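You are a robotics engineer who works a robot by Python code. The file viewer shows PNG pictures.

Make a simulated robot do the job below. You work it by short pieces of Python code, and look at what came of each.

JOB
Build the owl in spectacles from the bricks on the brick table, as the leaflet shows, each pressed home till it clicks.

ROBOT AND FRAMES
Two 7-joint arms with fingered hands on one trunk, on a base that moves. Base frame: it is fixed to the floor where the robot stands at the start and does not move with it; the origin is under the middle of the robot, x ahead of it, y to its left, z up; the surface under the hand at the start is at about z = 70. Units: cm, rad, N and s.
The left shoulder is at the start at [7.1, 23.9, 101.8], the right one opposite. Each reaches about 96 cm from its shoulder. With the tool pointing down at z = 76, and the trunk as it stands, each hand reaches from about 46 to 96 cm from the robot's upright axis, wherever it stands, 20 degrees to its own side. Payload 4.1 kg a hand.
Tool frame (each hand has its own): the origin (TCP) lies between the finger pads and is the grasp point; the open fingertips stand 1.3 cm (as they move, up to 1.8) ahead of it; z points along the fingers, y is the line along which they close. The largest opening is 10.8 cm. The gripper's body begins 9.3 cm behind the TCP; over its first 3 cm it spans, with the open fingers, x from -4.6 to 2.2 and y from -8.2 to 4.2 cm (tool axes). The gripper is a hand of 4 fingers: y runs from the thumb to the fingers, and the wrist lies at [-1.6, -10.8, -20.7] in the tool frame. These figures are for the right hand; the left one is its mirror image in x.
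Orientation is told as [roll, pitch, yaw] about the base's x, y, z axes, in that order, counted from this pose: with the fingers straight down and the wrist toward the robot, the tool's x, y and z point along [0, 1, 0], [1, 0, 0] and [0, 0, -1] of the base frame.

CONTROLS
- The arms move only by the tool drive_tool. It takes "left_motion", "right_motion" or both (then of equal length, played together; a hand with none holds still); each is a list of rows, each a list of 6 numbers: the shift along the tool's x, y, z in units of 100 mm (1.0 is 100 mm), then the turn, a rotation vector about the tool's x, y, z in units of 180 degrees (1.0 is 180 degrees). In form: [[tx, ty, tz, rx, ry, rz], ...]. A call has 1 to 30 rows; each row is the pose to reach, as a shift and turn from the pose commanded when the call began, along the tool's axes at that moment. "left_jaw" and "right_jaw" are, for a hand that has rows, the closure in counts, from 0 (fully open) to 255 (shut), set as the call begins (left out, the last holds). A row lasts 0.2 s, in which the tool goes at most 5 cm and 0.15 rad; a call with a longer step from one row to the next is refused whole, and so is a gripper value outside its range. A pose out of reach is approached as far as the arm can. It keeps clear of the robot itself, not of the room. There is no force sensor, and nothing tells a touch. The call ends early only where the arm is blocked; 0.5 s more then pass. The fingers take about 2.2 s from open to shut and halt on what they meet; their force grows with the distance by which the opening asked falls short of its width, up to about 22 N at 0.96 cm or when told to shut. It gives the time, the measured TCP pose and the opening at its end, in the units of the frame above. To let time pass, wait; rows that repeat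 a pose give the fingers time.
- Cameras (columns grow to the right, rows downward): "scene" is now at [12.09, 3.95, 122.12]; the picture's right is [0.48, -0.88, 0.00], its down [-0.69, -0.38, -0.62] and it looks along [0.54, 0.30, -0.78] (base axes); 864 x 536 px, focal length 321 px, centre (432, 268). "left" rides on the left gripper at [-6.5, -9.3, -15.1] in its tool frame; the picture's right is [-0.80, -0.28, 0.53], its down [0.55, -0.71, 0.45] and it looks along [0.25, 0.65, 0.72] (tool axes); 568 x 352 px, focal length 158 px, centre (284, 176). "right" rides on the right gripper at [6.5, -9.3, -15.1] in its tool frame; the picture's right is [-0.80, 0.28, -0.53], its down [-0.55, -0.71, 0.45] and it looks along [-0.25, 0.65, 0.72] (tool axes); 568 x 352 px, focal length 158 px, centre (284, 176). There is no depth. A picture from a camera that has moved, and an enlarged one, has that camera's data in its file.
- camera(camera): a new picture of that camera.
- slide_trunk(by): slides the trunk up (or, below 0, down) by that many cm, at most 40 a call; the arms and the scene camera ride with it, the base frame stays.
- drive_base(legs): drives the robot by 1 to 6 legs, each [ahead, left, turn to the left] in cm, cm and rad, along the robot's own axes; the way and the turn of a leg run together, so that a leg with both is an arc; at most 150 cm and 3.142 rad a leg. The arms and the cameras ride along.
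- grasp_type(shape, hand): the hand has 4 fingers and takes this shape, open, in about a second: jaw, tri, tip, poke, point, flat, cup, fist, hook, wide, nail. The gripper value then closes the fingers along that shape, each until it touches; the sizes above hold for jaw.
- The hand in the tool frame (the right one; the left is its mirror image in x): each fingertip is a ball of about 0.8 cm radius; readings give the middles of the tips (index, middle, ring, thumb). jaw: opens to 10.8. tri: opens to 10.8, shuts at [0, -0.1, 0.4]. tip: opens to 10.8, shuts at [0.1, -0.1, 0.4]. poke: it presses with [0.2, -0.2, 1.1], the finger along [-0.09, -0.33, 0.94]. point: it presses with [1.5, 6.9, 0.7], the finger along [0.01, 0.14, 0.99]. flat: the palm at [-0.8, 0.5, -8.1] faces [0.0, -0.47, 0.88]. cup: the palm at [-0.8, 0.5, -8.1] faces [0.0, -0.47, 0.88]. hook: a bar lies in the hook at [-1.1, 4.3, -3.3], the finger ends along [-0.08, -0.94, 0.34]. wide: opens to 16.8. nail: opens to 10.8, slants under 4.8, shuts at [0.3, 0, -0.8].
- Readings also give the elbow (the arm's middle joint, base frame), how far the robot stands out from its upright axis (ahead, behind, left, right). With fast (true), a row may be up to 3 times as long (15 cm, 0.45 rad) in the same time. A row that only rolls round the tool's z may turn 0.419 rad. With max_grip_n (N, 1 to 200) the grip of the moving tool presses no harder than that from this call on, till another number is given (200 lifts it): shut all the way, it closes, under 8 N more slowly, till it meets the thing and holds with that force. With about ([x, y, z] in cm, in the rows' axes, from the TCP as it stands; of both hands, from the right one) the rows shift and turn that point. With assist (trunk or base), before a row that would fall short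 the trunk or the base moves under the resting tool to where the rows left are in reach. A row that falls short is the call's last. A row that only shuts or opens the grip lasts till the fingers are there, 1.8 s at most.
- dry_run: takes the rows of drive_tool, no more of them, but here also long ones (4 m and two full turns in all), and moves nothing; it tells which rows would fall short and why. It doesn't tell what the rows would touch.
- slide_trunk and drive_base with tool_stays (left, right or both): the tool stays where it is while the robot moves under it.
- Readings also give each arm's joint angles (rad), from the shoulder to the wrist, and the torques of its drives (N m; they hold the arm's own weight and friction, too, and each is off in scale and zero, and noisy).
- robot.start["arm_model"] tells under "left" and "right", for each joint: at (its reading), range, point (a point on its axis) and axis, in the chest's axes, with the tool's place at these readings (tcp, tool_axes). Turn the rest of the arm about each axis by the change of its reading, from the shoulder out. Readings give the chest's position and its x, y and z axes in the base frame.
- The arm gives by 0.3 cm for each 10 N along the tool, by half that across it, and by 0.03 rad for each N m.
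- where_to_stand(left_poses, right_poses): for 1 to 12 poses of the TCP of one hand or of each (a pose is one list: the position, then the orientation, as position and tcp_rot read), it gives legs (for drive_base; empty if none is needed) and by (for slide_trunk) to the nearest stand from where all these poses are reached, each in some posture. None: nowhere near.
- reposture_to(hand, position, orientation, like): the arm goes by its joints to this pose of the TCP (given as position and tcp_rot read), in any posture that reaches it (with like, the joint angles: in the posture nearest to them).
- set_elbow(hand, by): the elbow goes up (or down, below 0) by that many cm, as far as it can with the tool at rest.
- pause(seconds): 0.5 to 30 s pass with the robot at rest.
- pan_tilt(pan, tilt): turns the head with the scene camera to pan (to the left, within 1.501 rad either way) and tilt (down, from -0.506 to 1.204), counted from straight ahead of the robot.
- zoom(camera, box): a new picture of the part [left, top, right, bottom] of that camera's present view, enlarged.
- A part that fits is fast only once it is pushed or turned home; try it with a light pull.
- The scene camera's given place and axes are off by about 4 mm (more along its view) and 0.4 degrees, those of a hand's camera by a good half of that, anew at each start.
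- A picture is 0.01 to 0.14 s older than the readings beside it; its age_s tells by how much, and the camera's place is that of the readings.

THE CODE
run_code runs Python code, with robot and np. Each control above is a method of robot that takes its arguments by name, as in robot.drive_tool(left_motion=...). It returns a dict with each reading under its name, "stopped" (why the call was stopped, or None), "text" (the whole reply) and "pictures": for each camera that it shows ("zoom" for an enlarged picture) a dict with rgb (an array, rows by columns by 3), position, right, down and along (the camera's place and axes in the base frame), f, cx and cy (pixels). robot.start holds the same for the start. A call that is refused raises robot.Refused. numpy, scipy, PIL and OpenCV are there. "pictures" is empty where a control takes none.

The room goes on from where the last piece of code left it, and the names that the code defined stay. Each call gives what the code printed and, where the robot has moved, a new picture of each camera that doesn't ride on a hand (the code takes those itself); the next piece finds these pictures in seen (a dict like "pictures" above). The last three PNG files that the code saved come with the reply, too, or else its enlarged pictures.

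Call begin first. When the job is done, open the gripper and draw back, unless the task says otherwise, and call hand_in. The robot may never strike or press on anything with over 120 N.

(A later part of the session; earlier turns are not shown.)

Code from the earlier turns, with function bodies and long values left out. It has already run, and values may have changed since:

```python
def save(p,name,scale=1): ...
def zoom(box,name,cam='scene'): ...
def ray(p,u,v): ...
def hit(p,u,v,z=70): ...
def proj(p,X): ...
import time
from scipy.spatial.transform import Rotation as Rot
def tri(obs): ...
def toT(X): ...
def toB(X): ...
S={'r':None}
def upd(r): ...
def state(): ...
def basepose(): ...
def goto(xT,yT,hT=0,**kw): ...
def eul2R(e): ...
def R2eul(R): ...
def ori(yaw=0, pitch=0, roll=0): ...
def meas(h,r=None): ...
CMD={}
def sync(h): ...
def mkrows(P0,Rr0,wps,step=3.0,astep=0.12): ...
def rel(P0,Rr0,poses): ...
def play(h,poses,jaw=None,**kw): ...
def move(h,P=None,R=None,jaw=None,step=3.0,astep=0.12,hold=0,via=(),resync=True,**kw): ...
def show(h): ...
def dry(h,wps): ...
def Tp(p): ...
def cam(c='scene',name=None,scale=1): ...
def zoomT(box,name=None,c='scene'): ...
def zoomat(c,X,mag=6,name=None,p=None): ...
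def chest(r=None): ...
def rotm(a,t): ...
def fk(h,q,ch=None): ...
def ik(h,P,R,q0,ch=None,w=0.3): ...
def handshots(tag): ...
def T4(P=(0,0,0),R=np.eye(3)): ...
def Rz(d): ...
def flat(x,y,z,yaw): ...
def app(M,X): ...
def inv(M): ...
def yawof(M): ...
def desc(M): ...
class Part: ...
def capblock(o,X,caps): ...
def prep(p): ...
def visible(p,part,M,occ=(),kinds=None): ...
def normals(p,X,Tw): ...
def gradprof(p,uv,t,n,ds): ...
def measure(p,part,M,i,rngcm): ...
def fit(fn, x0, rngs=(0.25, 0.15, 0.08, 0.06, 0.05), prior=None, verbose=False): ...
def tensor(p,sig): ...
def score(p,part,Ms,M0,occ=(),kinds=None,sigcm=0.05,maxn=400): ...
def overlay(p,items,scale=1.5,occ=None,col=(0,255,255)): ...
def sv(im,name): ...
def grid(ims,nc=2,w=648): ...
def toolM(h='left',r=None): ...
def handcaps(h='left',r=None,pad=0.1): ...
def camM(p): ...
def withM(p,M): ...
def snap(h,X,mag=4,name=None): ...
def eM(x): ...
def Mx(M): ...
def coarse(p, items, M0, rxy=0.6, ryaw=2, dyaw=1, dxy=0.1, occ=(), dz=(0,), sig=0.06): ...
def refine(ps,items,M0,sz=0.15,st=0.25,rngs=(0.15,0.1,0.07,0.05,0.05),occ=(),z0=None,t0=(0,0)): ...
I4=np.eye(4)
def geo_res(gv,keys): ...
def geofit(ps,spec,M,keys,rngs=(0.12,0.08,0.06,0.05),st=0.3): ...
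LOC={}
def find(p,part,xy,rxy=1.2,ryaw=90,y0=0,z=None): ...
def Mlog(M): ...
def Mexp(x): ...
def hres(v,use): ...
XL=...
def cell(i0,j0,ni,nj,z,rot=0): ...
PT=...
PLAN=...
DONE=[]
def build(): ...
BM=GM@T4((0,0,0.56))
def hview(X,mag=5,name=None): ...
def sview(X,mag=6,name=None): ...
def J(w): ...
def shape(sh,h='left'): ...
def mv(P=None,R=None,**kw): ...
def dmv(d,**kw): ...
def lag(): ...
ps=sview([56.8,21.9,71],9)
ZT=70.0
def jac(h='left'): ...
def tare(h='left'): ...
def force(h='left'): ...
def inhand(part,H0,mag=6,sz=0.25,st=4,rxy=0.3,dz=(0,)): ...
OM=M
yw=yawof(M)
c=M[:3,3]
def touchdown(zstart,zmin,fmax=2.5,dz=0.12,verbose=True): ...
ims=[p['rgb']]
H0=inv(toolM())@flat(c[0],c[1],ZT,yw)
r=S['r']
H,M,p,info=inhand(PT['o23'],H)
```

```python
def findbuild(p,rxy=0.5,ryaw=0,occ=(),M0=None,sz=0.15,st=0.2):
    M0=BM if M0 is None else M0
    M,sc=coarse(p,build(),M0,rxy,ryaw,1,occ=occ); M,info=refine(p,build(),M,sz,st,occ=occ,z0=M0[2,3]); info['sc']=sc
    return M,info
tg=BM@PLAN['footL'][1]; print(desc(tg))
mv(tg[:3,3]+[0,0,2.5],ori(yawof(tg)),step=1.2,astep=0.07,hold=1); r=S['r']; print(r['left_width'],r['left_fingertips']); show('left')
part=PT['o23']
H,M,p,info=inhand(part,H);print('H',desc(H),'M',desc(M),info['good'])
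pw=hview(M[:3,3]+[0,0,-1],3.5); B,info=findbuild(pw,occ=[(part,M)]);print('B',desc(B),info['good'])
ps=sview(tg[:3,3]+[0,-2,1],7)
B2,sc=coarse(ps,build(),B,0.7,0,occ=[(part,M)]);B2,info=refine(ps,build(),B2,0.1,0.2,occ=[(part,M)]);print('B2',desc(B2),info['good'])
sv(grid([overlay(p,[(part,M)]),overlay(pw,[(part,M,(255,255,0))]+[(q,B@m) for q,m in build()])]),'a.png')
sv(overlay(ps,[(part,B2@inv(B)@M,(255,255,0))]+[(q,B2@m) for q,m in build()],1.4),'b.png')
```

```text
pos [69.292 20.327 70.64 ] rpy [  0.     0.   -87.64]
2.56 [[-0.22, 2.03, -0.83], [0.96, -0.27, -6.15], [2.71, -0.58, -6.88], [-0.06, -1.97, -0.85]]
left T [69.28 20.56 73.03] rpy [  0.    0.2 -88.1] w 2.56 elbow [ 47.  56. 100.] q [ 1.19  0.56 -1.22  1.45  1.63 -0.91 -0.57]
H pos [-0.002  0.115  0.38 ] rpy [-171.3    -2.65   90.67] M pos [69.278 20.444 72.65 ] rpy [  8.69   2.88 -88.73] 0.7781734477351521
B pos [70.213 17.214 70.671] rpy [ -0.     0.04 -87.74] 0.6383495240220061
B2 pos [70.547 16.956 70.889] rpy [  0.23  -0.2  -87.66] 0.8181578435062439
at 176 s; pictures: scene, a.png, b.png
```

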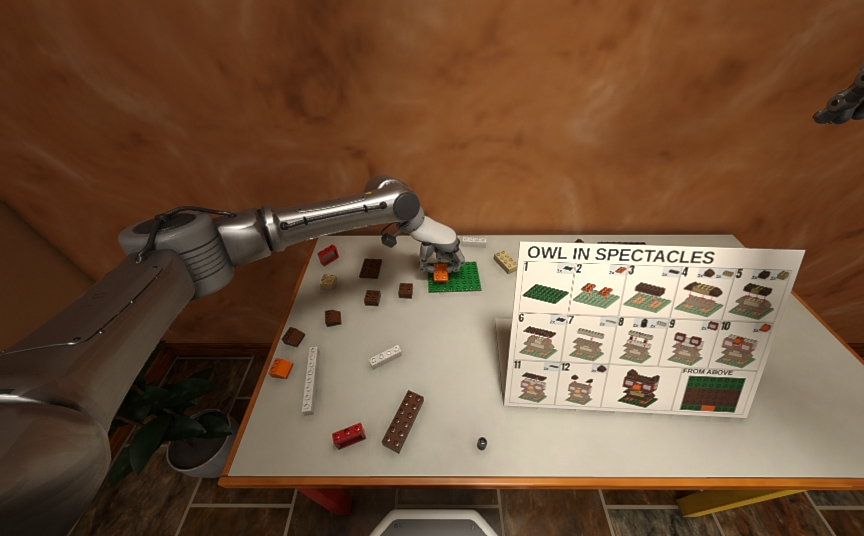

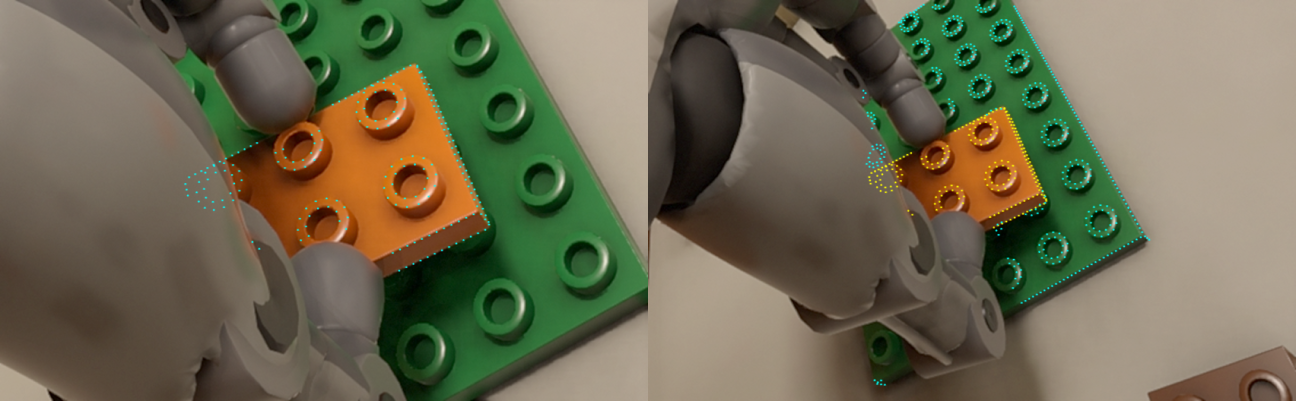

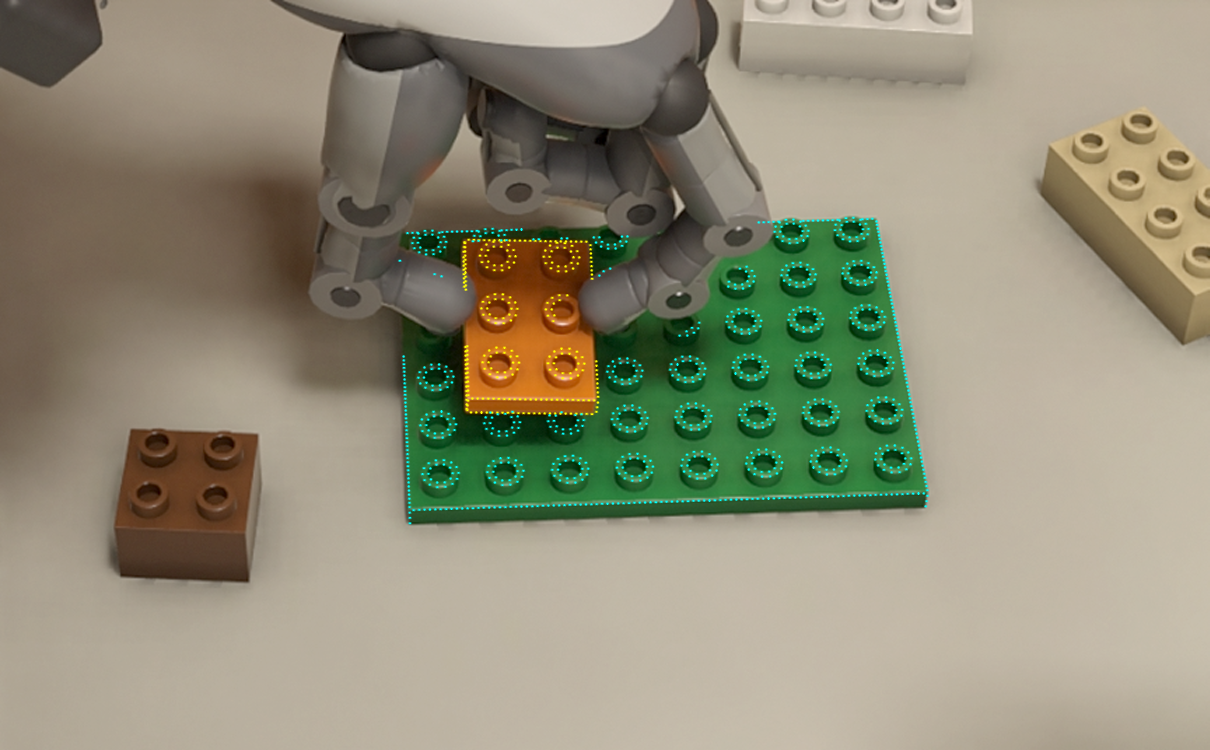

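```python
SO=dict(d=(B2[:3,3]-B[:3,3]),r=np.array([0.2,-0.15,0.05]))
def scene_build(ps,B,occ=(),r=0.35):
    B0=T4(B[:3,3]+SO['d'],Rot.from_rotvec(np.radians(SO['r'])).as_matrix()@B[:3,:3])
    oc=[(q,B0@inv(B)@m) for q,m in occ]
    B2,sc=coarse(ps,build(),B0,r,0,occ=oc); B2,info=refine(ps,build(),B2,0.1,0.15,occ=oc,z0=B0[2,3],t0=Mx(B0)[3:5],rngs=(0.12,0.08,0.06))
    return B2,info
def observe(name,H=None,M=None,scene=True,mag=4,smag=7,sp=(0.12,3.0),r=0.3,img='a.png',ryaw=0,hand=True,quiet=False,search=0.2):
    # part held (H: pose in tool) or lying (M: pose relative to the build). returns error pose in the build frame
    global BM
    part=PT[PLAN[name][0]];tr=PLAN[name][1];T=toolM()
    Mw=T@H if H is not None else BM@M
    c=Mw[:3,3]+[0,0,part.h/2]
    p=hview(c*0.7+0.3*(BM@tr)[:3,3],mag)
    B,ib=findbuild(p,r,ryaw,occ=[(part,Mw)])
    Mw=p['tool']@H if H is not None else B@M
    oc=[(q,B@m) for q,m in build()]
    Mc=coarse(p,[(part,I4)],Mw,search,1,1,occ=oc)[0] if search else Mw
    if Mc is None: Mc=Mw
    x0=np.r_[Mx(B),np.zeros(6),SO['d'],SO['r']];Mrel0=inv(B)@Mw
    x0[6:12]=Mlog(inv(Mw)@Mc)
    pics=[p]
    if scene:
        ps=sview(c*0.5+0.5*(BM@T4((0,-1,tr[2,3]/2)))[:3,3]+SO['d'],smag);B2,i2=scene_build(ps,B,[(part,Mc)])
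        x0[12:15]=B2[:3,3]-B[:3,3]; pics.append(ps)
    bl=build()
    def poses(x):
        Bx=eM(x[:6]);Mr=Mrel0@Mexp(x[6:12]);Bs=T4(x[:3]+x[12:15],Rot.from_rotvec(np.radians(x[15:18])).as_matrix()@Bx[:3,:3])
        return Bx,Mr,Bs
    def fn(x):
        Bx,Mr,Bs=poses(x);o=[]
        for pic,Bq in zip(pics,(Bx,Bs)):
            oc=[(q,Bq@m) for q,m in bl]+[(part,Bq@Mr)]
            o+=[(pic,q,m,oc,None) for q,m in oc]
        return o
    zB=BM[2,3]
    pr=lambda x:np.r_[(x[2]-zB)/0.12,x[3:5]/0.2,x[6:9]/sp[0],x[9:12]/sp[1],(x[12:15]-SO['d'])/0.15,(x[15:18]-SO['r'])/0.15]
    x,info=fit(fn,x0,(0.14,0.09,0.06,0.05),prior=pr)
    Bx,Mr,Bs=poses(x)
    if scene: SO['d']=0.6*SO['d']+0.4*x[12:15]
    BM=flat(Bx[0,3],Bx[1,3],zB,yawof(Bx))
    E=T4(Mr[:3,3]-tr[:3,3],Mr[:3,:3]@tr[:3,:3].T)
    gd=[]
    for pic,Bq in zip(pics,(Bx,Bs)):
        i=visible(pic,part,Bq@Mr,[(q,Bq@m) for q,m in bl])
        if len(i)>3:
            m=measure(pic,part,Bq@Mr,i,0.06);rr=((proj(pic,app(Bq@Mr,part.P[i]))-m[0])*m[1]).sum(1)/m[3];gd.append('%.2f/%d'%((m[2]*(np.abs(rr)<0.035)).mean(),len(i)))
    if not quiet: print(name,'err',Mx(E).round(2),'fit',round(info['good'],2),gd,'B',Mx(Bx)[[0,1,2,5]].round(2))
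    if img: sv(grid([overlay(pic,[(q,Bq@m) for q,m in bl]+[(part,Bq@Mr,(255,255,0))],648/pic['rgb'].shape[1]*1.0001) for pic,Bq in zip(pics,(Bx,Bs))]),img)
    return dict(E=E,e=Mx(E),Mr=Mr,B=Bx,Mw=Bx@Mr,H=inv(p['tool'])@Bx@Mr,pics=pics,Bs=Bs,tool=p['tool'])
def cmdM(): return T4(*CMD['left'])
def aim(name,o,dz,tilt=True,gain=1.0,off=(0,0)):
    want=o['B']@T4((off[0],off[1],dz))@PLAN[name][1];M=o['Mw']
    Rd=want[:3,:3]@M[:3,:3].T
    if not tilt: Rd=Rz(np.degrees(Rot.from_matrix(Rd).as_rotvec()[2]))
    d=want[:3,3]-M[:3,3]; d[:2]*=gain
    C=T4(M[:3,3]+d,Rd)@T4(-M[:3,3])@cmdM()
    return C
def mvM(C,**kw): return mv(C[:3,3],C[:3,:3],**kw)
t=time.time();o=observe('footL',H);H=o['H'];print(time.time()-t)
mvM(aim('footL',o,1.0),step=0.6,astep=0.04,hold=1)
o=observe('footL',H);H=o['H']; print(desc(H),S['r']['left_width'])
```

```text
footL err [-0.1  -0.03  2.01  9.55  2.89 -0.77] fit 0.76 ['0.67/214', '0.85/279'] B [ 70.23  17.19  70.66 -87.75]
6.636005878448486
footL err [ 0.05 -0.08  1.03  1.52 -2.73  0.84] fit 0.82 ['0.78/220', '0.92/243'] B [ 70.28  17.14  70.67 -87.73]
pos [0.024 0.12  0.444] rpy [-168.95    0.36   90.38] 2.28
at 177 s; pictures: scene, a.png
```

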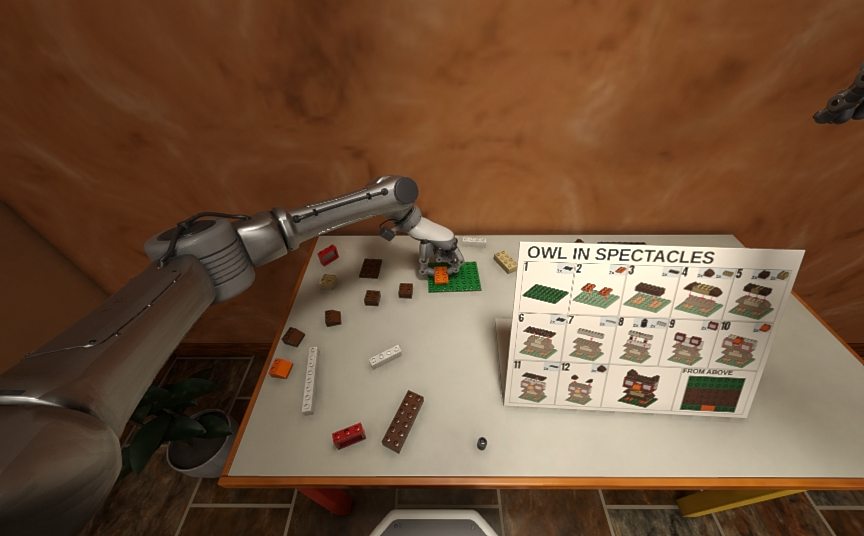

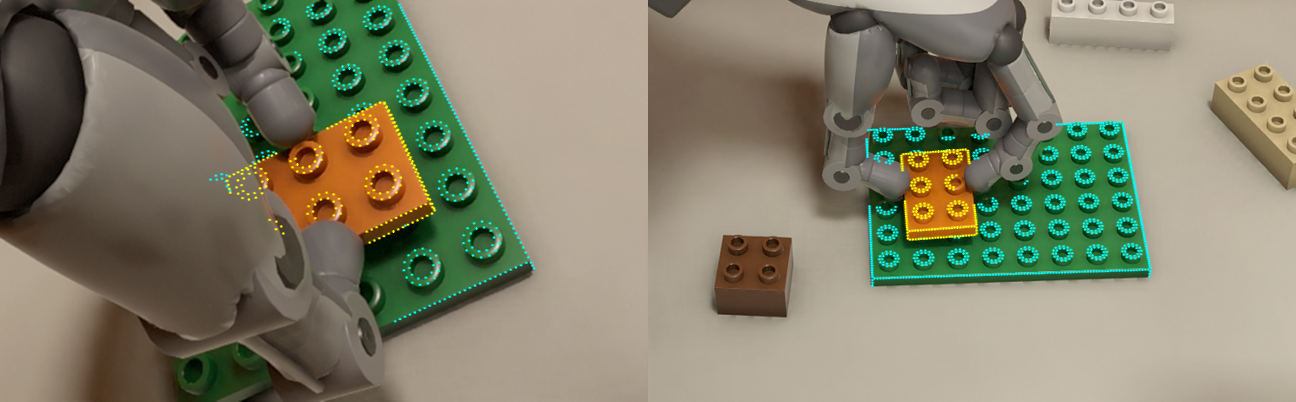

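```python
tare()
mvM(aim('footL',o,0.3,tilt=False,gain=0.7),step=0.35,hold=1); print(force(),S['r']['left_width'])
o=observe('footL',H,sp=(0.2,4));H=o['H']; print(desc(H))
sv(grid([o['pics'][0]['rgb'],o['pics'][1]['rgb']]),'b.png')
```

```text
[-1.755  1.989  9.659] 1.73
footL err [-0.17 -0.    0.7   1.59 -5.2  -1.17] fit 0.72 ['0.31/172', '0.29/197'] B [ 70.23  17.17  70.64 -87.69]
pos [-0.167 -0.035  0.471] rpy [-169.1     2.4    91.84]
at 178 s; pictures: scene, a.png, b.png
```

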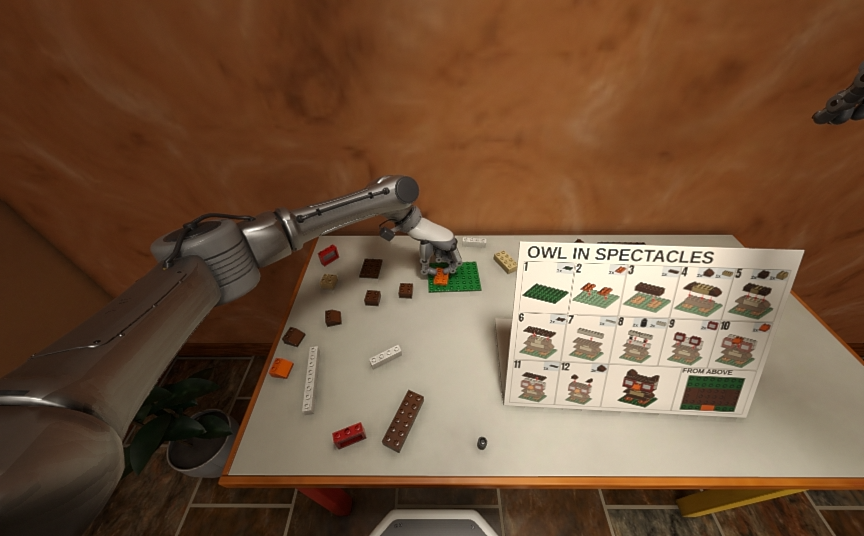

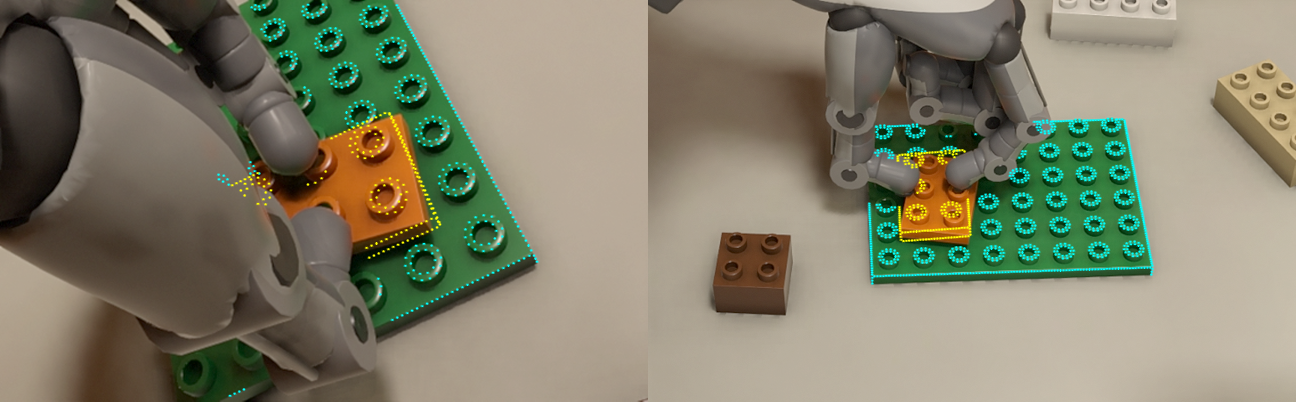

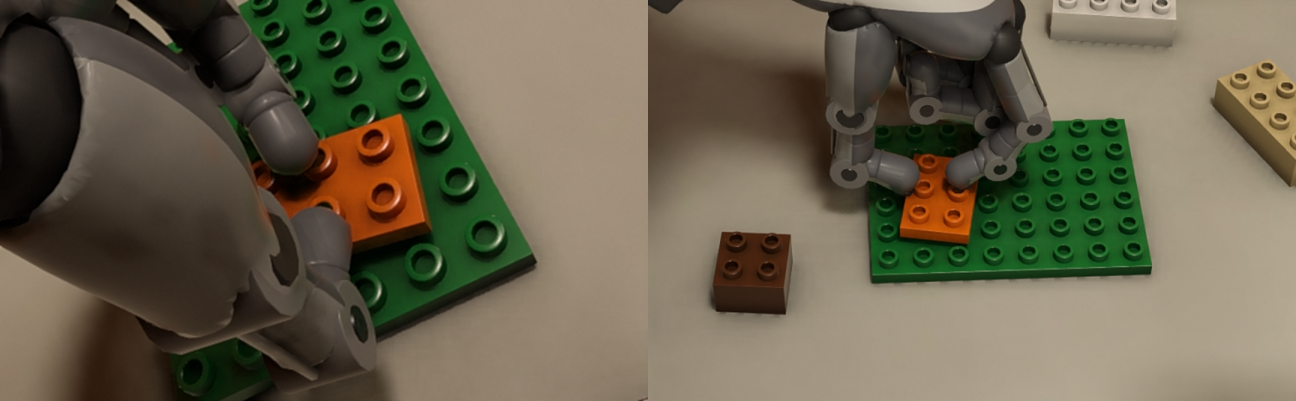

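```python
print(S['r']['left_fingertips'])
mv(jaw=J(2.0),hold=0); dmv((0,0,1.5),step=0.5); mv(jaw=J(5),hold=4)
def lying(name,z=0.42,rxy=0.8,ryaw=24,**kw):
    part=PT[PLAN[name][0]];tr=PLAN[name][1]
    p=hview((BM@tr)[:3,3],4);B,_=findbuild(p,0.4,0,occ=[(part,BM@tr)])
    M,sc=coarse(p,[(part,I4)],B@T4((0,0,z))@tr,rxy,ryaw,3,0.15,sig=0.1)
    M,_=refine(p,[(part,I4)],M,0.15,3)
    return observe(name,M=inv(B)@M,**kw)
o=lying('footL')
```

```text
[[-0.29, 1.16, -1.04], [0.9, -0.28, -6.23], [2.71, -0.58, -6.88], [-0.12, -1.47, -1.0]]
footL err [  0.16  -0.05   0.46   0.06  -0.17 -10.57] fit 0.83 ['0.81/322', '0.95/326'] B [ 70.24  17.16  70.63 -87.65]
at 182 s; pictures: scene, a.png
```

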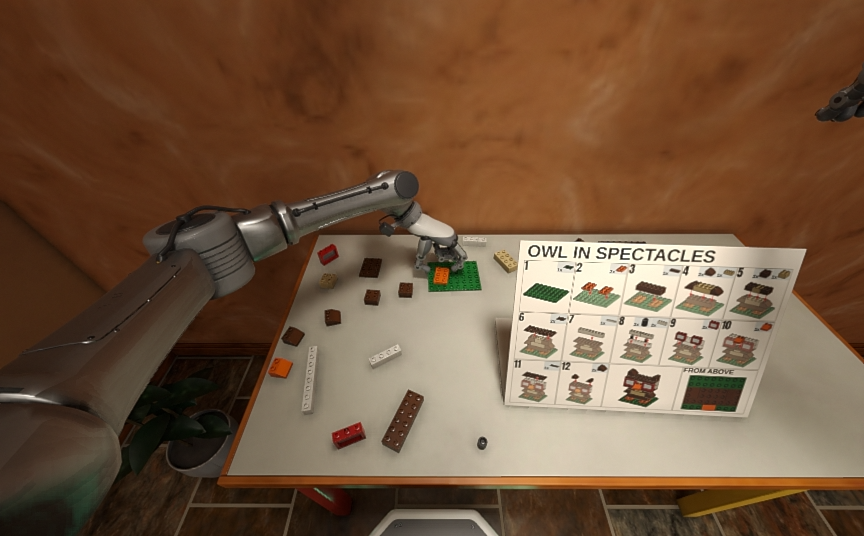

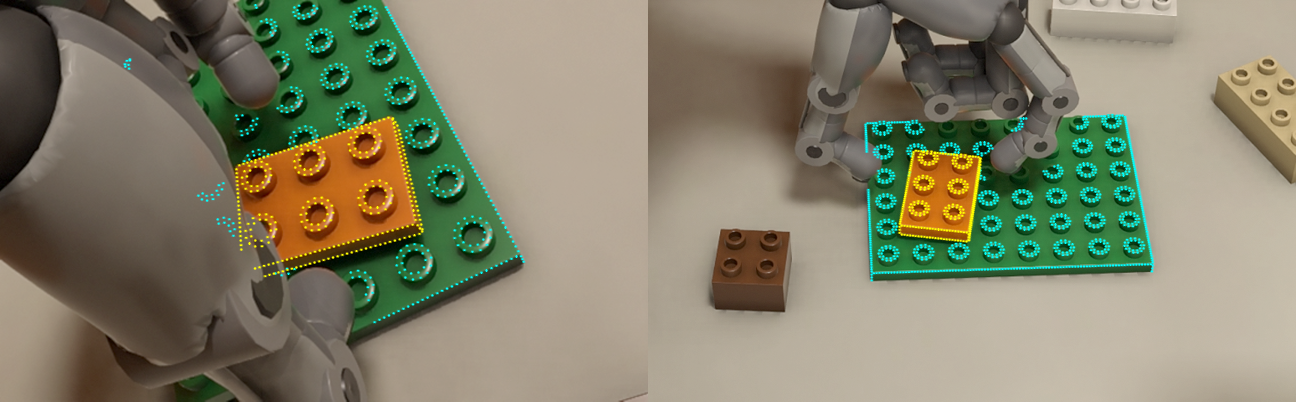

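```python
dmv((0,0,2),hold=0); shape('tri'); tg=BM@PLAN['footL'][1]
mv(tg[:3,3]+[0,0,3.5],ori(yawof(tg)),jaw=J(4.6),hold=5,max_grip_n=3)
z=touchdown(72.75,72.0,fmax=2.0,dz=0.1)
dmv((0,0,0.08))
for w in [3.8,3.4,3.0]:
    mv(jaw=J(w),hold=4); r=S['r']; print(w,r['left_width'],r['left_fingertips'],force().round(1))
o=observe('footL',M=T4((0,0,0.44))@PLAN['footL'][1]@T4(R=Rz(-3)),sp=(0.2,4))
sv(grid([o['pics'][0]['rgb'],o['pics'][1]['rgb']]),'b.png')
```

```text
z 72.65 lag [-0.17  0.17 -0.01] F [-0.  -0.2  0.3]
 z 72.55 lag [-0.04  0.08 -0.05] F [ 1.1 -0.1 -0.2]
 z 72.45 lag [ 0.01  0.16 -0.06] F [0.3 0.2 1.3]
 z 72.35 lag [-0.09  0.32 -0.02] F [ 0.7 -0.1  0.8]
 z 72.25 lag [-0.09  0.32  0.07] F [ 0.8 -0.1  0.3]
 z 72.15 lag [-0.07  0.19  0.16] F [ 0.6 -0.5  4.2]
3.8 3.87 [[-0.98, 2.53, 0.41], [1.04, 2.62, 0.37], [2.7, -0.8, -5.92], [0.21, -2.78, 0.33]] [ 1.  -1.1  3.7]
3.4 3.29 [[-0.93, 2.36, 0.54], [0.93, 2.41, 0.39], [2.7, -0.8, -5.92], [0.12, -2.49, 0.33]] [ 0.5 -0.4  5.3]
3.0 3.27 [[-0.91, 2.26, 0.38], [0.95, 2.21, 0.38], [2.67, -0.71, -6.46], [0.11, -2.36, 0.29]] [0.4 1.  2.5]
footL err [-0.24 -0.14  0.43  0.21 -0.24 -1.21] fit 0.79 ['0.90/230', '0.94/251'] B [ 70.16  17.15  70.65 -88.  ]
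at 195 s; pictures: scene, a.png, b.png
```

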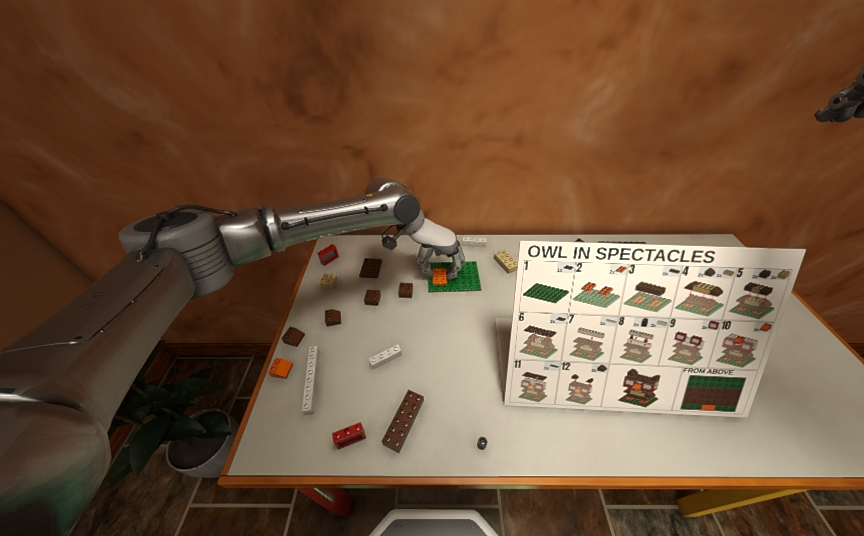

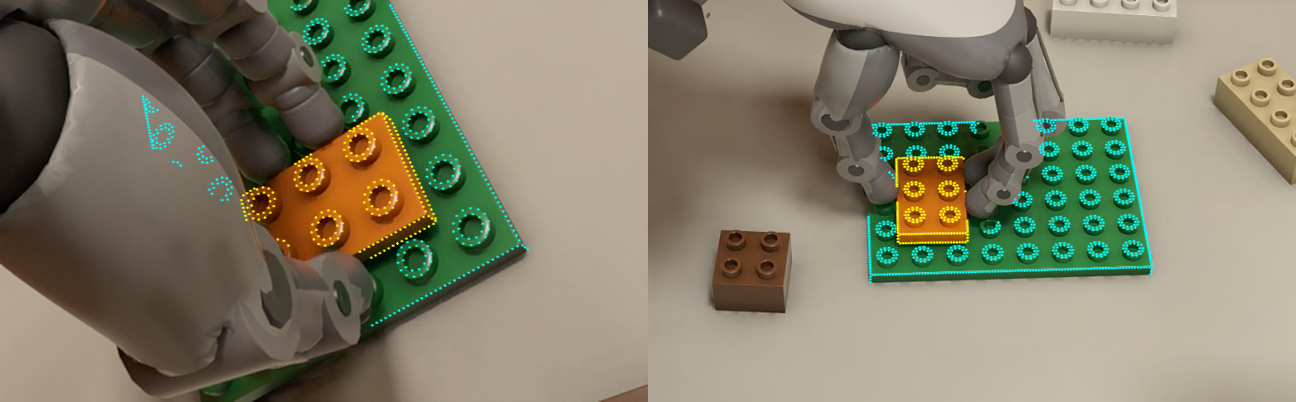

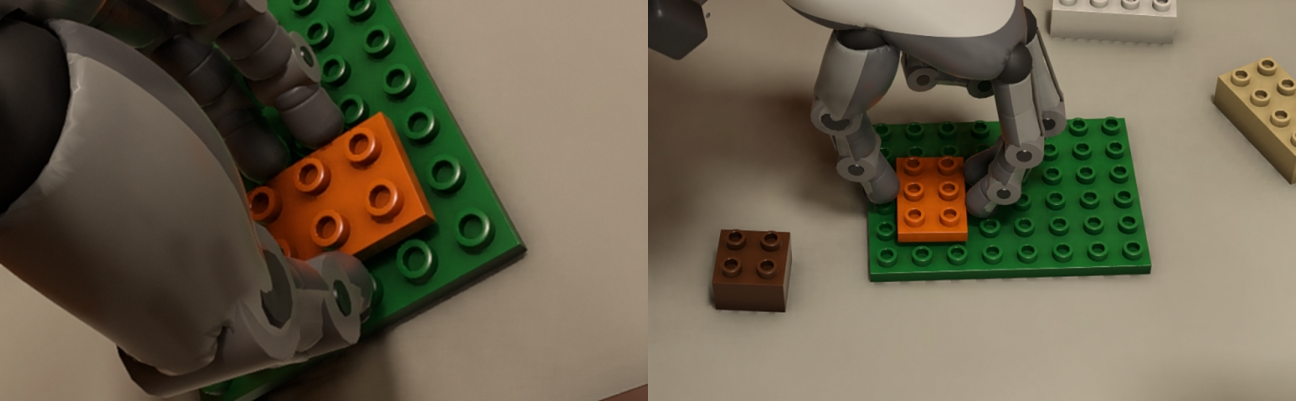

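```python
dmv((0,0,0.15)); print(force())
H=o['H']; o=observe('footL',H)
for k in range(3):
    C=aim('footL',o,o['e'][2],tilt=False,gain=0.85); mvM(C,hold=1); o=observe('footL',o['H']); print(force().round(1),S['r']['left_width'])
    if np.abs(o['e'][:2]).max()<0.04: break
```

```text
[0.321 0.108 0.525]
footL err [-0.21 -0.13  0.46 -0.88 -1.16 -0.83] fit 0.74 ['0.86/225', '0.61/246'] B [ 69.96  17.03  70.65 -87.73]
footL err [-0.16 -0.07  0.46  0.53 -2.54 -0.2 ] fit 0.79 ['0.87/226', '0.93/247'] B [ 70.2   17.03  70.68 -87.87]
[ 0.2 -0.1  0.9] 3.02
footL err [ 0.01  0.03  0.37  0.11 -0.98 -0.11] fit 0.75 ['0.88/230', '0.94/244'] B [ 70.14  17.    70.69 -87.89]
[-0.1  0.1  1.4] 3.16
at 197 s; pictures: scene, a.png
```

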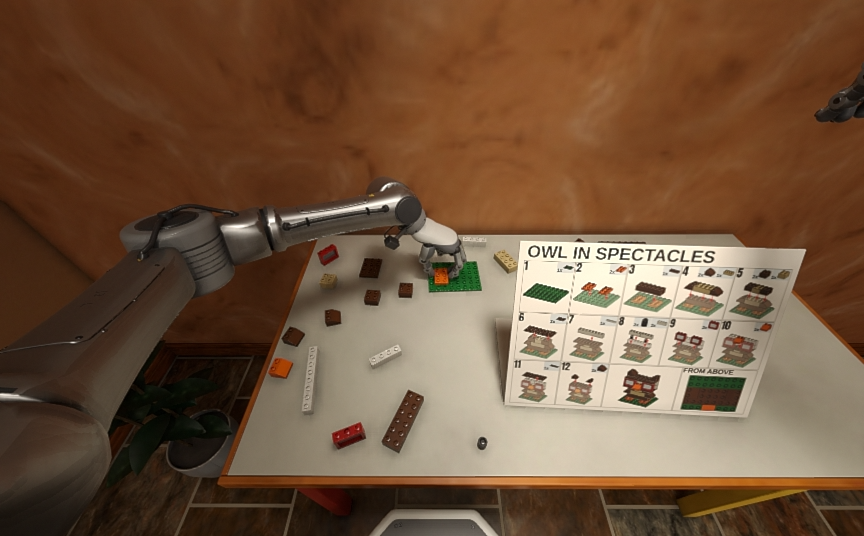

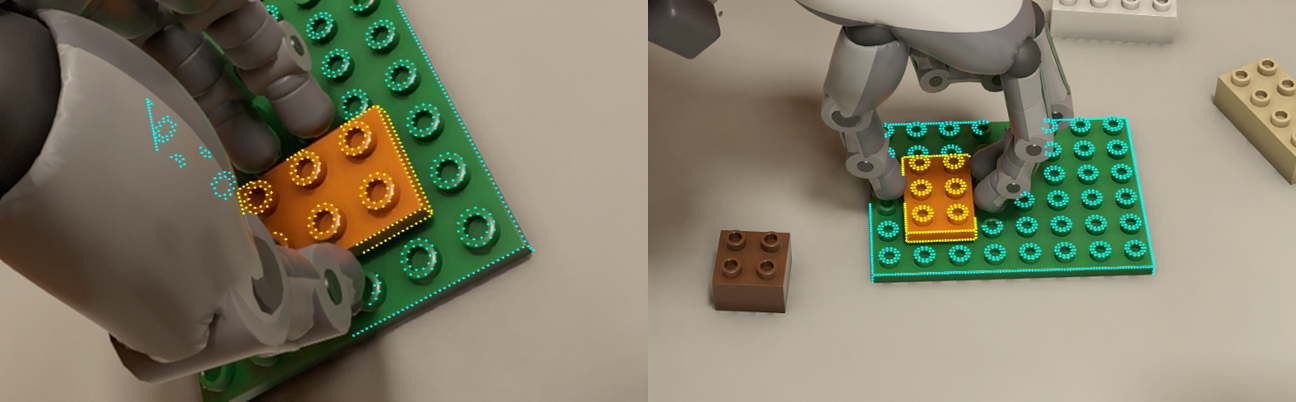

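```python
mv(jaw=J(3.9),hold=3); dmv((0,0,2.2),step=0.8)
o=observe('footL',M=o['Mr'])
```

```text
footL err [ 0.    0.01  0.39  0.41 -0.82  0.02] fit 0.82 ['0.92/259', '0.98/287'] B [ 70.08  17.    70.64 -87.93]
at 199 s; pictures: scene, a.png
```

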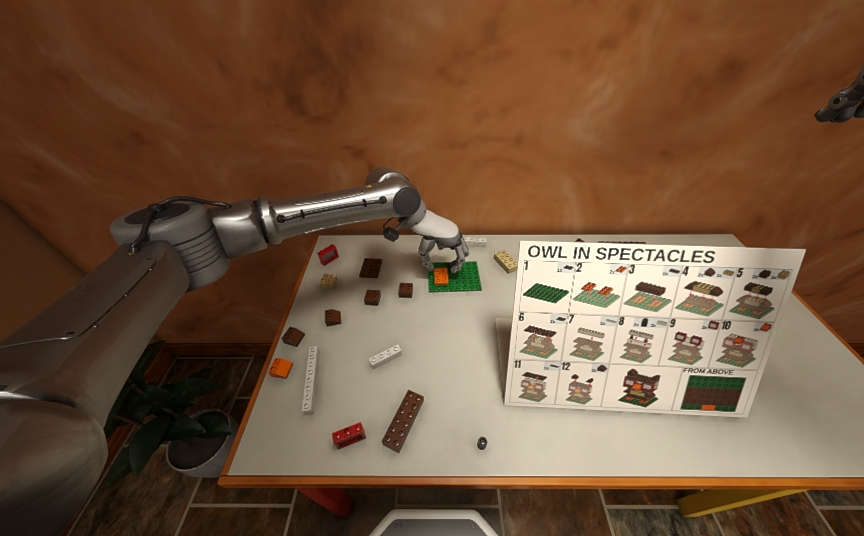

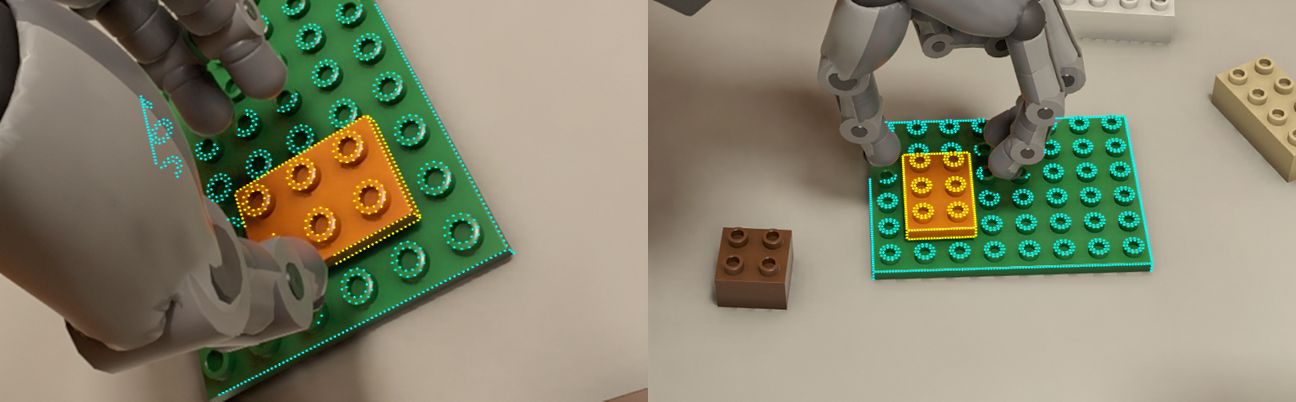

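```python
def press(P,R,ztouch,fmax=35,dz=0.15,maxd=2.6,verbose=True):
    mv((P[0],P[1],ztouch+1.2),R,hold=0,step=2); mv((P[0],P[1],ztouch+0.35),hold=1); tare()
    e=lag(); C=CMD['left'][0].copy(); C[:2]-=0.6*e[:2]; z=ztouch+0.1; log=[]
    while z>ztouch-maxd:
        r=mv((C[0],C[1],z)); F=force(); ft=np.array(S['r']['left_fingertips']); T=toolM(); tz=app(T,ft[[0,3]])[:,2]
        log.append('%.2f/%.2f/%.0f(%.0f,%.0f)'%(z-ztouch,tz.mean()-(ztouch-0.4),F[2],F[0],F[1]))
        if F[2]>fmax or r.get('stopped'): break
        z-=dz
    if verbose: print('cmd/tip/F:',' '.join(log))
    return log
dmv((0,0,1.5)); shape('tip'); mv(jaw=J(0.3),hold=10,max_grip_n=10); print(S['r']['left_fingertips'])
tg=BM@PLAN['footL'][1]; ztop=tg[2,3]+0.64+0.42+0.39
press(tg[:3,3],ori(yawof(tg)),ztop+1.2,fmax=30)
ps=sview(tg[:3,3]+SO['d']+[0,0,1],9,'b.png')
dmv((0,0,3),step=0.7); mv(jaw=J(5),hold=6)
o=observe('footL',M=T4((0,0,0.1))@PLAN['footL'][1],sp=(0.3,3))
```

```text
[[-0.13, 0.92, 0.46], [0.79, -0.37, -5.07], [2.75, -0.68, -5.96], [-0.12, -1.02, 0.24]]
cmd/tip/F: 0.10/0.14/0(-0,-0) -0.05/0.11/2(1,-1) -0.20/0.03/4(0,-1) -0.35/-0.00/5(1,-1) -0.50/-0.07/6(0,-3) -0.65/-0.03/8(4,-3) -0.80/-0.22/10(2,-4) -0.95/-0.24/11(1,-4) -1.10/-0.36/12(2,-5) -1.25/-0.39/15(2,-5) -1.40/-0.44/15(4,-5) -1.55/-0.46/19(2,-4) -1.70/-0.57/22(1,-5) -1.85/-0.52/24(1,-5) -2.00/-0.50/27(1,-6) -2.15/-0.65/29(3,-7) -2.30/-0.73/32(-0,-6)
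footL err [-0.14  0.07  0.06 -0.7   1.43  1.11] fit 0.6 ['0.50/264', '0.35/325'] B [ 69.89  17.47  70.65 -88.26]
at 224 s; pictures: scene, b.png, a.png
```

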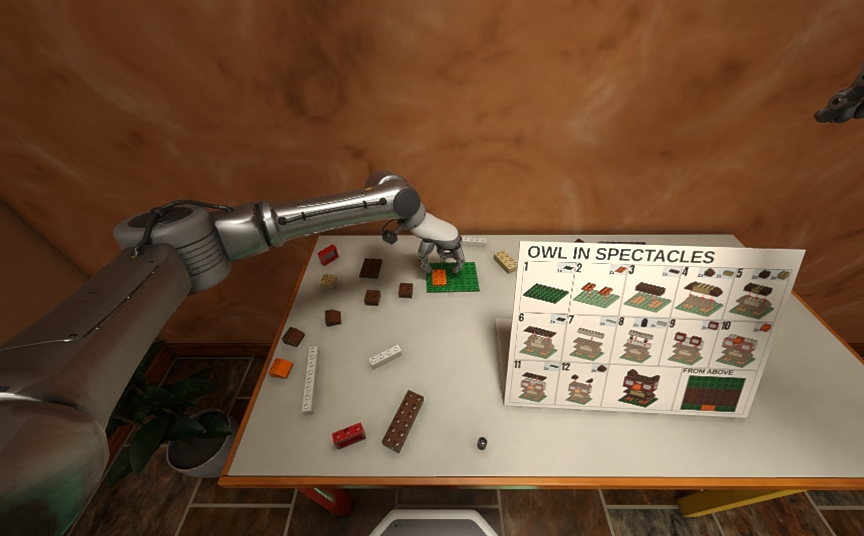

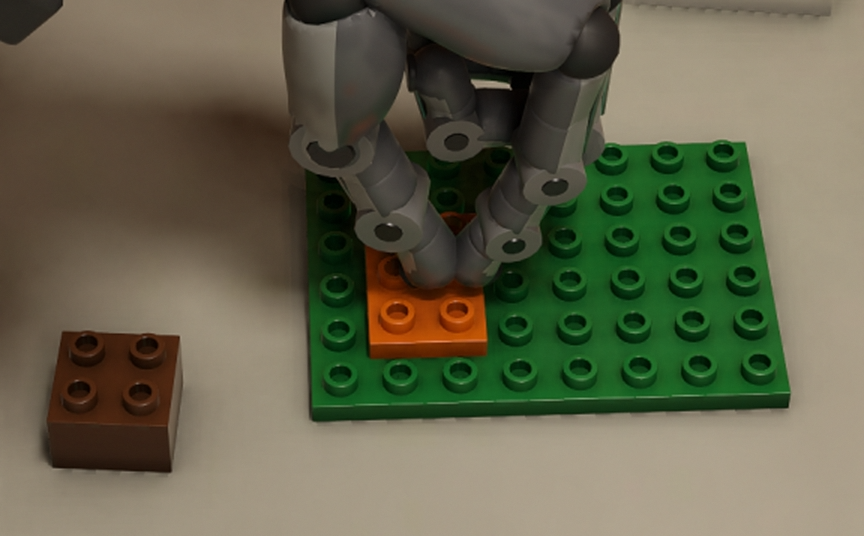

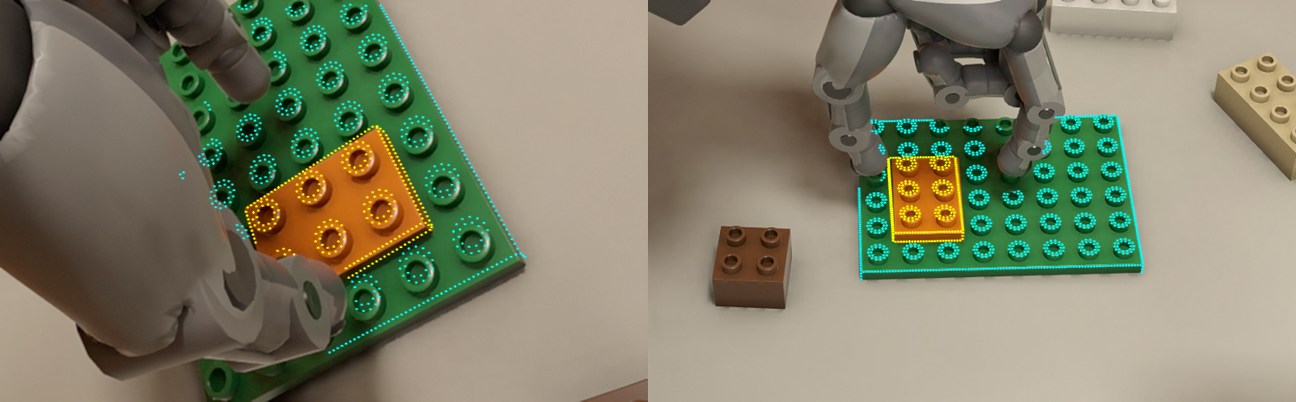

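```python
o=observe('footL',M=T4((0,0,0.05))@PLAN['footL'][1],sp=(0.3,3),r=0.6,ryaw=2)
o=observe('footL',M=o['Mr'],sp=(0.3,3),r=0.2,ryaw=0)
mv((62,24,80),ori(-60,-25),step=3)
pz=hview((BM@PLAN['footL'][1])[:3,3],6); ps=sview((BM@PLAN['footL'][1])[:3,3]+SO['d'],14)
sv(grid([pz['rgb'],ps['rgb']]),'b.png')
```

```text
footL err [-0.    0.02  0.03  0.32 -0.59 -0.09] fit 0.83 ['0.89/260', '0.95/287'] B [ 69.95  17.64  70.66 -88.3 ]
footL err [-0.    0.01  0.03  0.31 -0.62 -0.07] fit 0.84 ['0.89/260', '0.96/287'] B [ 69.95  17.64  70.66 -88.28]
at 225 s; pictures: scene, a.png, b.png
```

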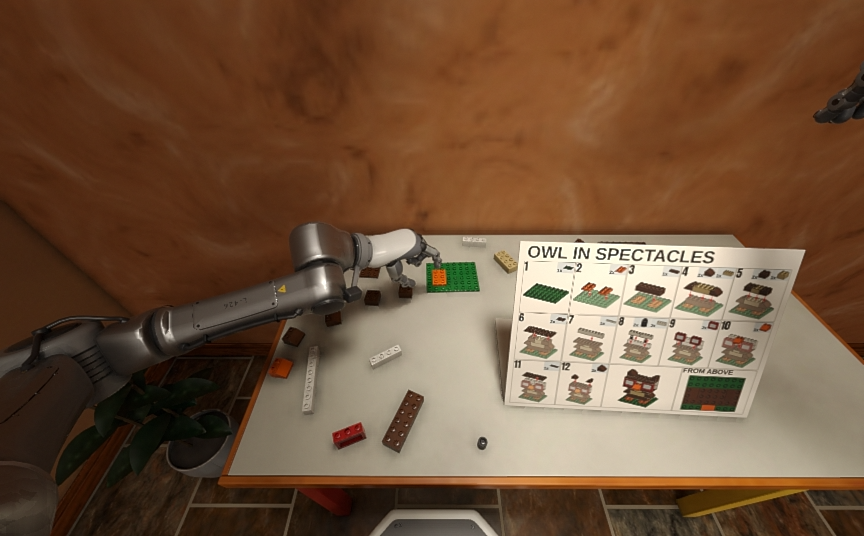

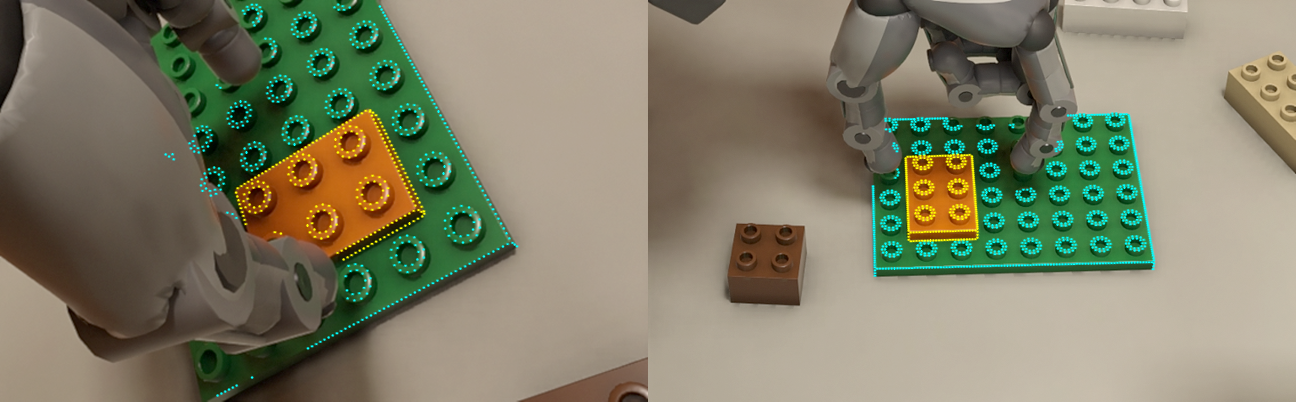

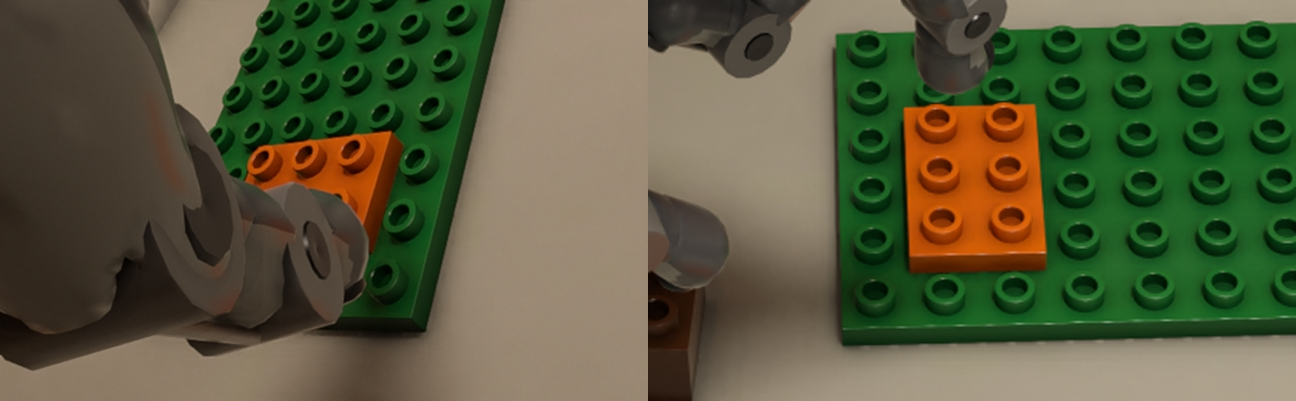

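```python
DONE.append('footL')
def wrap(a,c=0): return (a-c+180)%360-180+c
shape('tri'); mv((70,41,79),ori(-30),jaw=J(6.2),hold=3)
p=hview(np.r_[LOC['p34a'],70.5],4.5); M,info=find(p,PT['p34'],LOC['p34a']); print(desc(M),info['good']); OM=M
sv(overlay(p,[(PT['p34'],M)],1.2),'a.png')
```

```text
pos [73.277 38.136 70.008] rpy [ 0.05 -0.09 -4.29] 0.7470005250797517
at 229 s; pictures: scene, a.png
```

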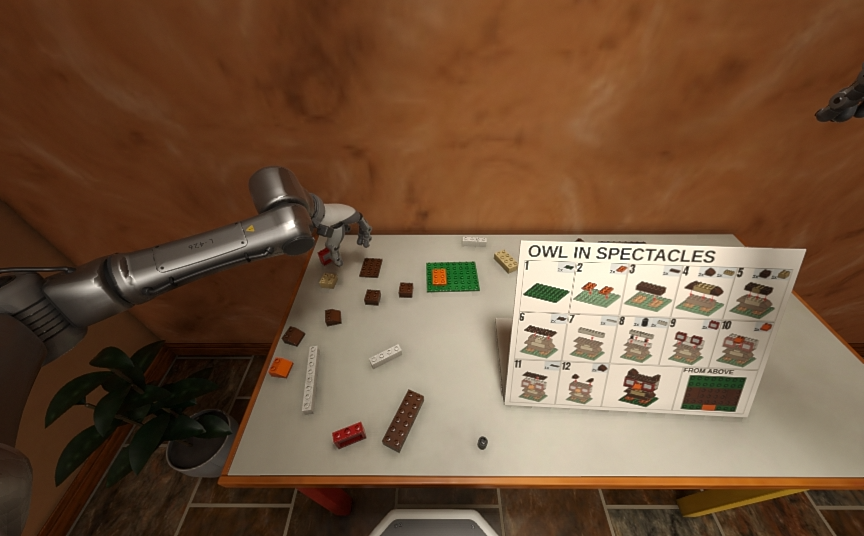

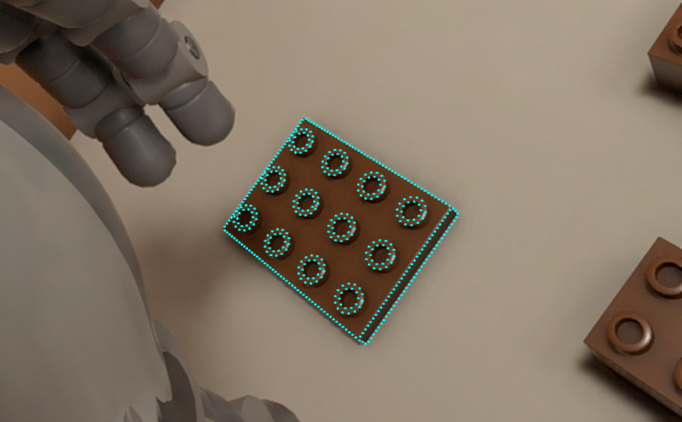

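```python
yw=yawof(OM)-90; c=OM[:3,3]
print(dry('left',[((c[0],c[1],76),ori(yw)),((c[0],c[1],71.2),ori(yw))])[:200])
mv((c[0],c[1],73.5),ori(yw),via=[((c[0],c[1],77),ori(yw))],jaw=J(5.8),hold=1,max_grip_n=3)
def relook(part,M0,mag=5,r=0.5,ryaw=3):
    p=hview(M0[:3,3]+[0,0,part.h/2],mag); M,_=coarse(p,[(part,I4)],flat(M0[0,3],M0[1,3],ZT,yawof(M0)),r,ryaw,1.5); M,info=refine(p,[(part,I4)],M,0.07,0.2,z0=ZT); return M,info,p
M,info,p=relook(PT['p34'],OM); e=lag(); print(desc(M),info['good'],e)
c=M[:3,3]; yw=wrap(yawof(M)-90,-90); mv((c[0]-e[0]*.7,c[1]-e[1]*.7,72.3),ori(yw))
touchdown(71.6,70.8,fmax=3,dz=0.1)
mv(jaw=J(4.2),hold=8,max_grip_n=3); r=S['r']; print(r['left_width'],r['left_fingertips'],force().round(1))
H,M,p,info=inhand(PT['p34'],inv(toolM())@M,mag=5);print(desc(H),info['good']); ims=[overlay(p,[(PT['p34'],M)])]
dmv((0,0,1.5),step=0.5,hold=1); r=S['r']; print(r['left_width'],r['left_fingertips'])
H,M,p,info=inhand(PT['p34'],H,mag=5);print(desc(H),info['good'])
upd(robot.pause(seconds=8)); r=S['r']; print(r['left_width'],r['left_fingertips'])
H,M,p,info=inhand(PT['p34'],H,mag=5);print(desc(H),info['good']); ims.append(overlay(p,[(PT['p34'],M)]))
sv(grid(ims),'a.png')
```

```text
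every row is in reach
left fingertips at the last pose, as now bent (base frame): [[58.0, 55.1, 70.8], [59.8, 55.5, 70.8], [60.4, 60.5, 77.1], [57.4, 63.0, 70.9]]
pos [73.106 38.062 69.985] rpy [ 0.01 -0.05 -4.03] 0.8099619474407351 [-0.186 -0.041 -0.12 ]
 z 71.50 lag [-0.08  0.17  0.1 ] F [ 0.4 -0.1 -0.8]
 z 71.40 lag [0.1  0.25 0.07] F [ 0.6  0.2 -1.2]
 z 71.30 lag [ 0.01  0.13 -0.  ] F [ 0.1  0.1 -0.3]
 z 71.20 lag [0.12 0.19 0.03] F [ 1.  -0.2  0.2]
 z 71.10 lag [0.12 0.21 0.15] F [ 1.2 -0.8  1.9]
 z 71.00 lag [0.17 0.2  0.25] F [ 1.9 -0.8  4.4]
4.43 [[-0.92, 2.93, 0.42], [1.01, 2.92, 0.4], [2.71, -0.72, -6.62], [0.2, -3.06, 0.31]] [ 0.9 -0.   4.8]
pos [-0.109  0.034  1.311] rpy [-179.85    0.04   -1.24] 0.7391729105615211
4.33 [[-0.88, 2.85, 0.36], [1.01, 2.92, 0.4], [2.75, -0.79, -6.07], [0.27, -2.86, 0.21]]
pos [-0.374 -0.268  1.28 ] rpy [179.26   1.09  -0.08] 0.2745451006499216
4.33 [[-0.88, 2.85, 0.36], [1.01, 2.92, 0.4], [2.75, -0.79, -6.07], [0.27, -2.86, 0.21]]
pos [-0.386 -0.571  1.429] rpy [-178.16    4.64   -2.17] 0.45691333329564404
at 247 s; pictures: scene, a.png
```

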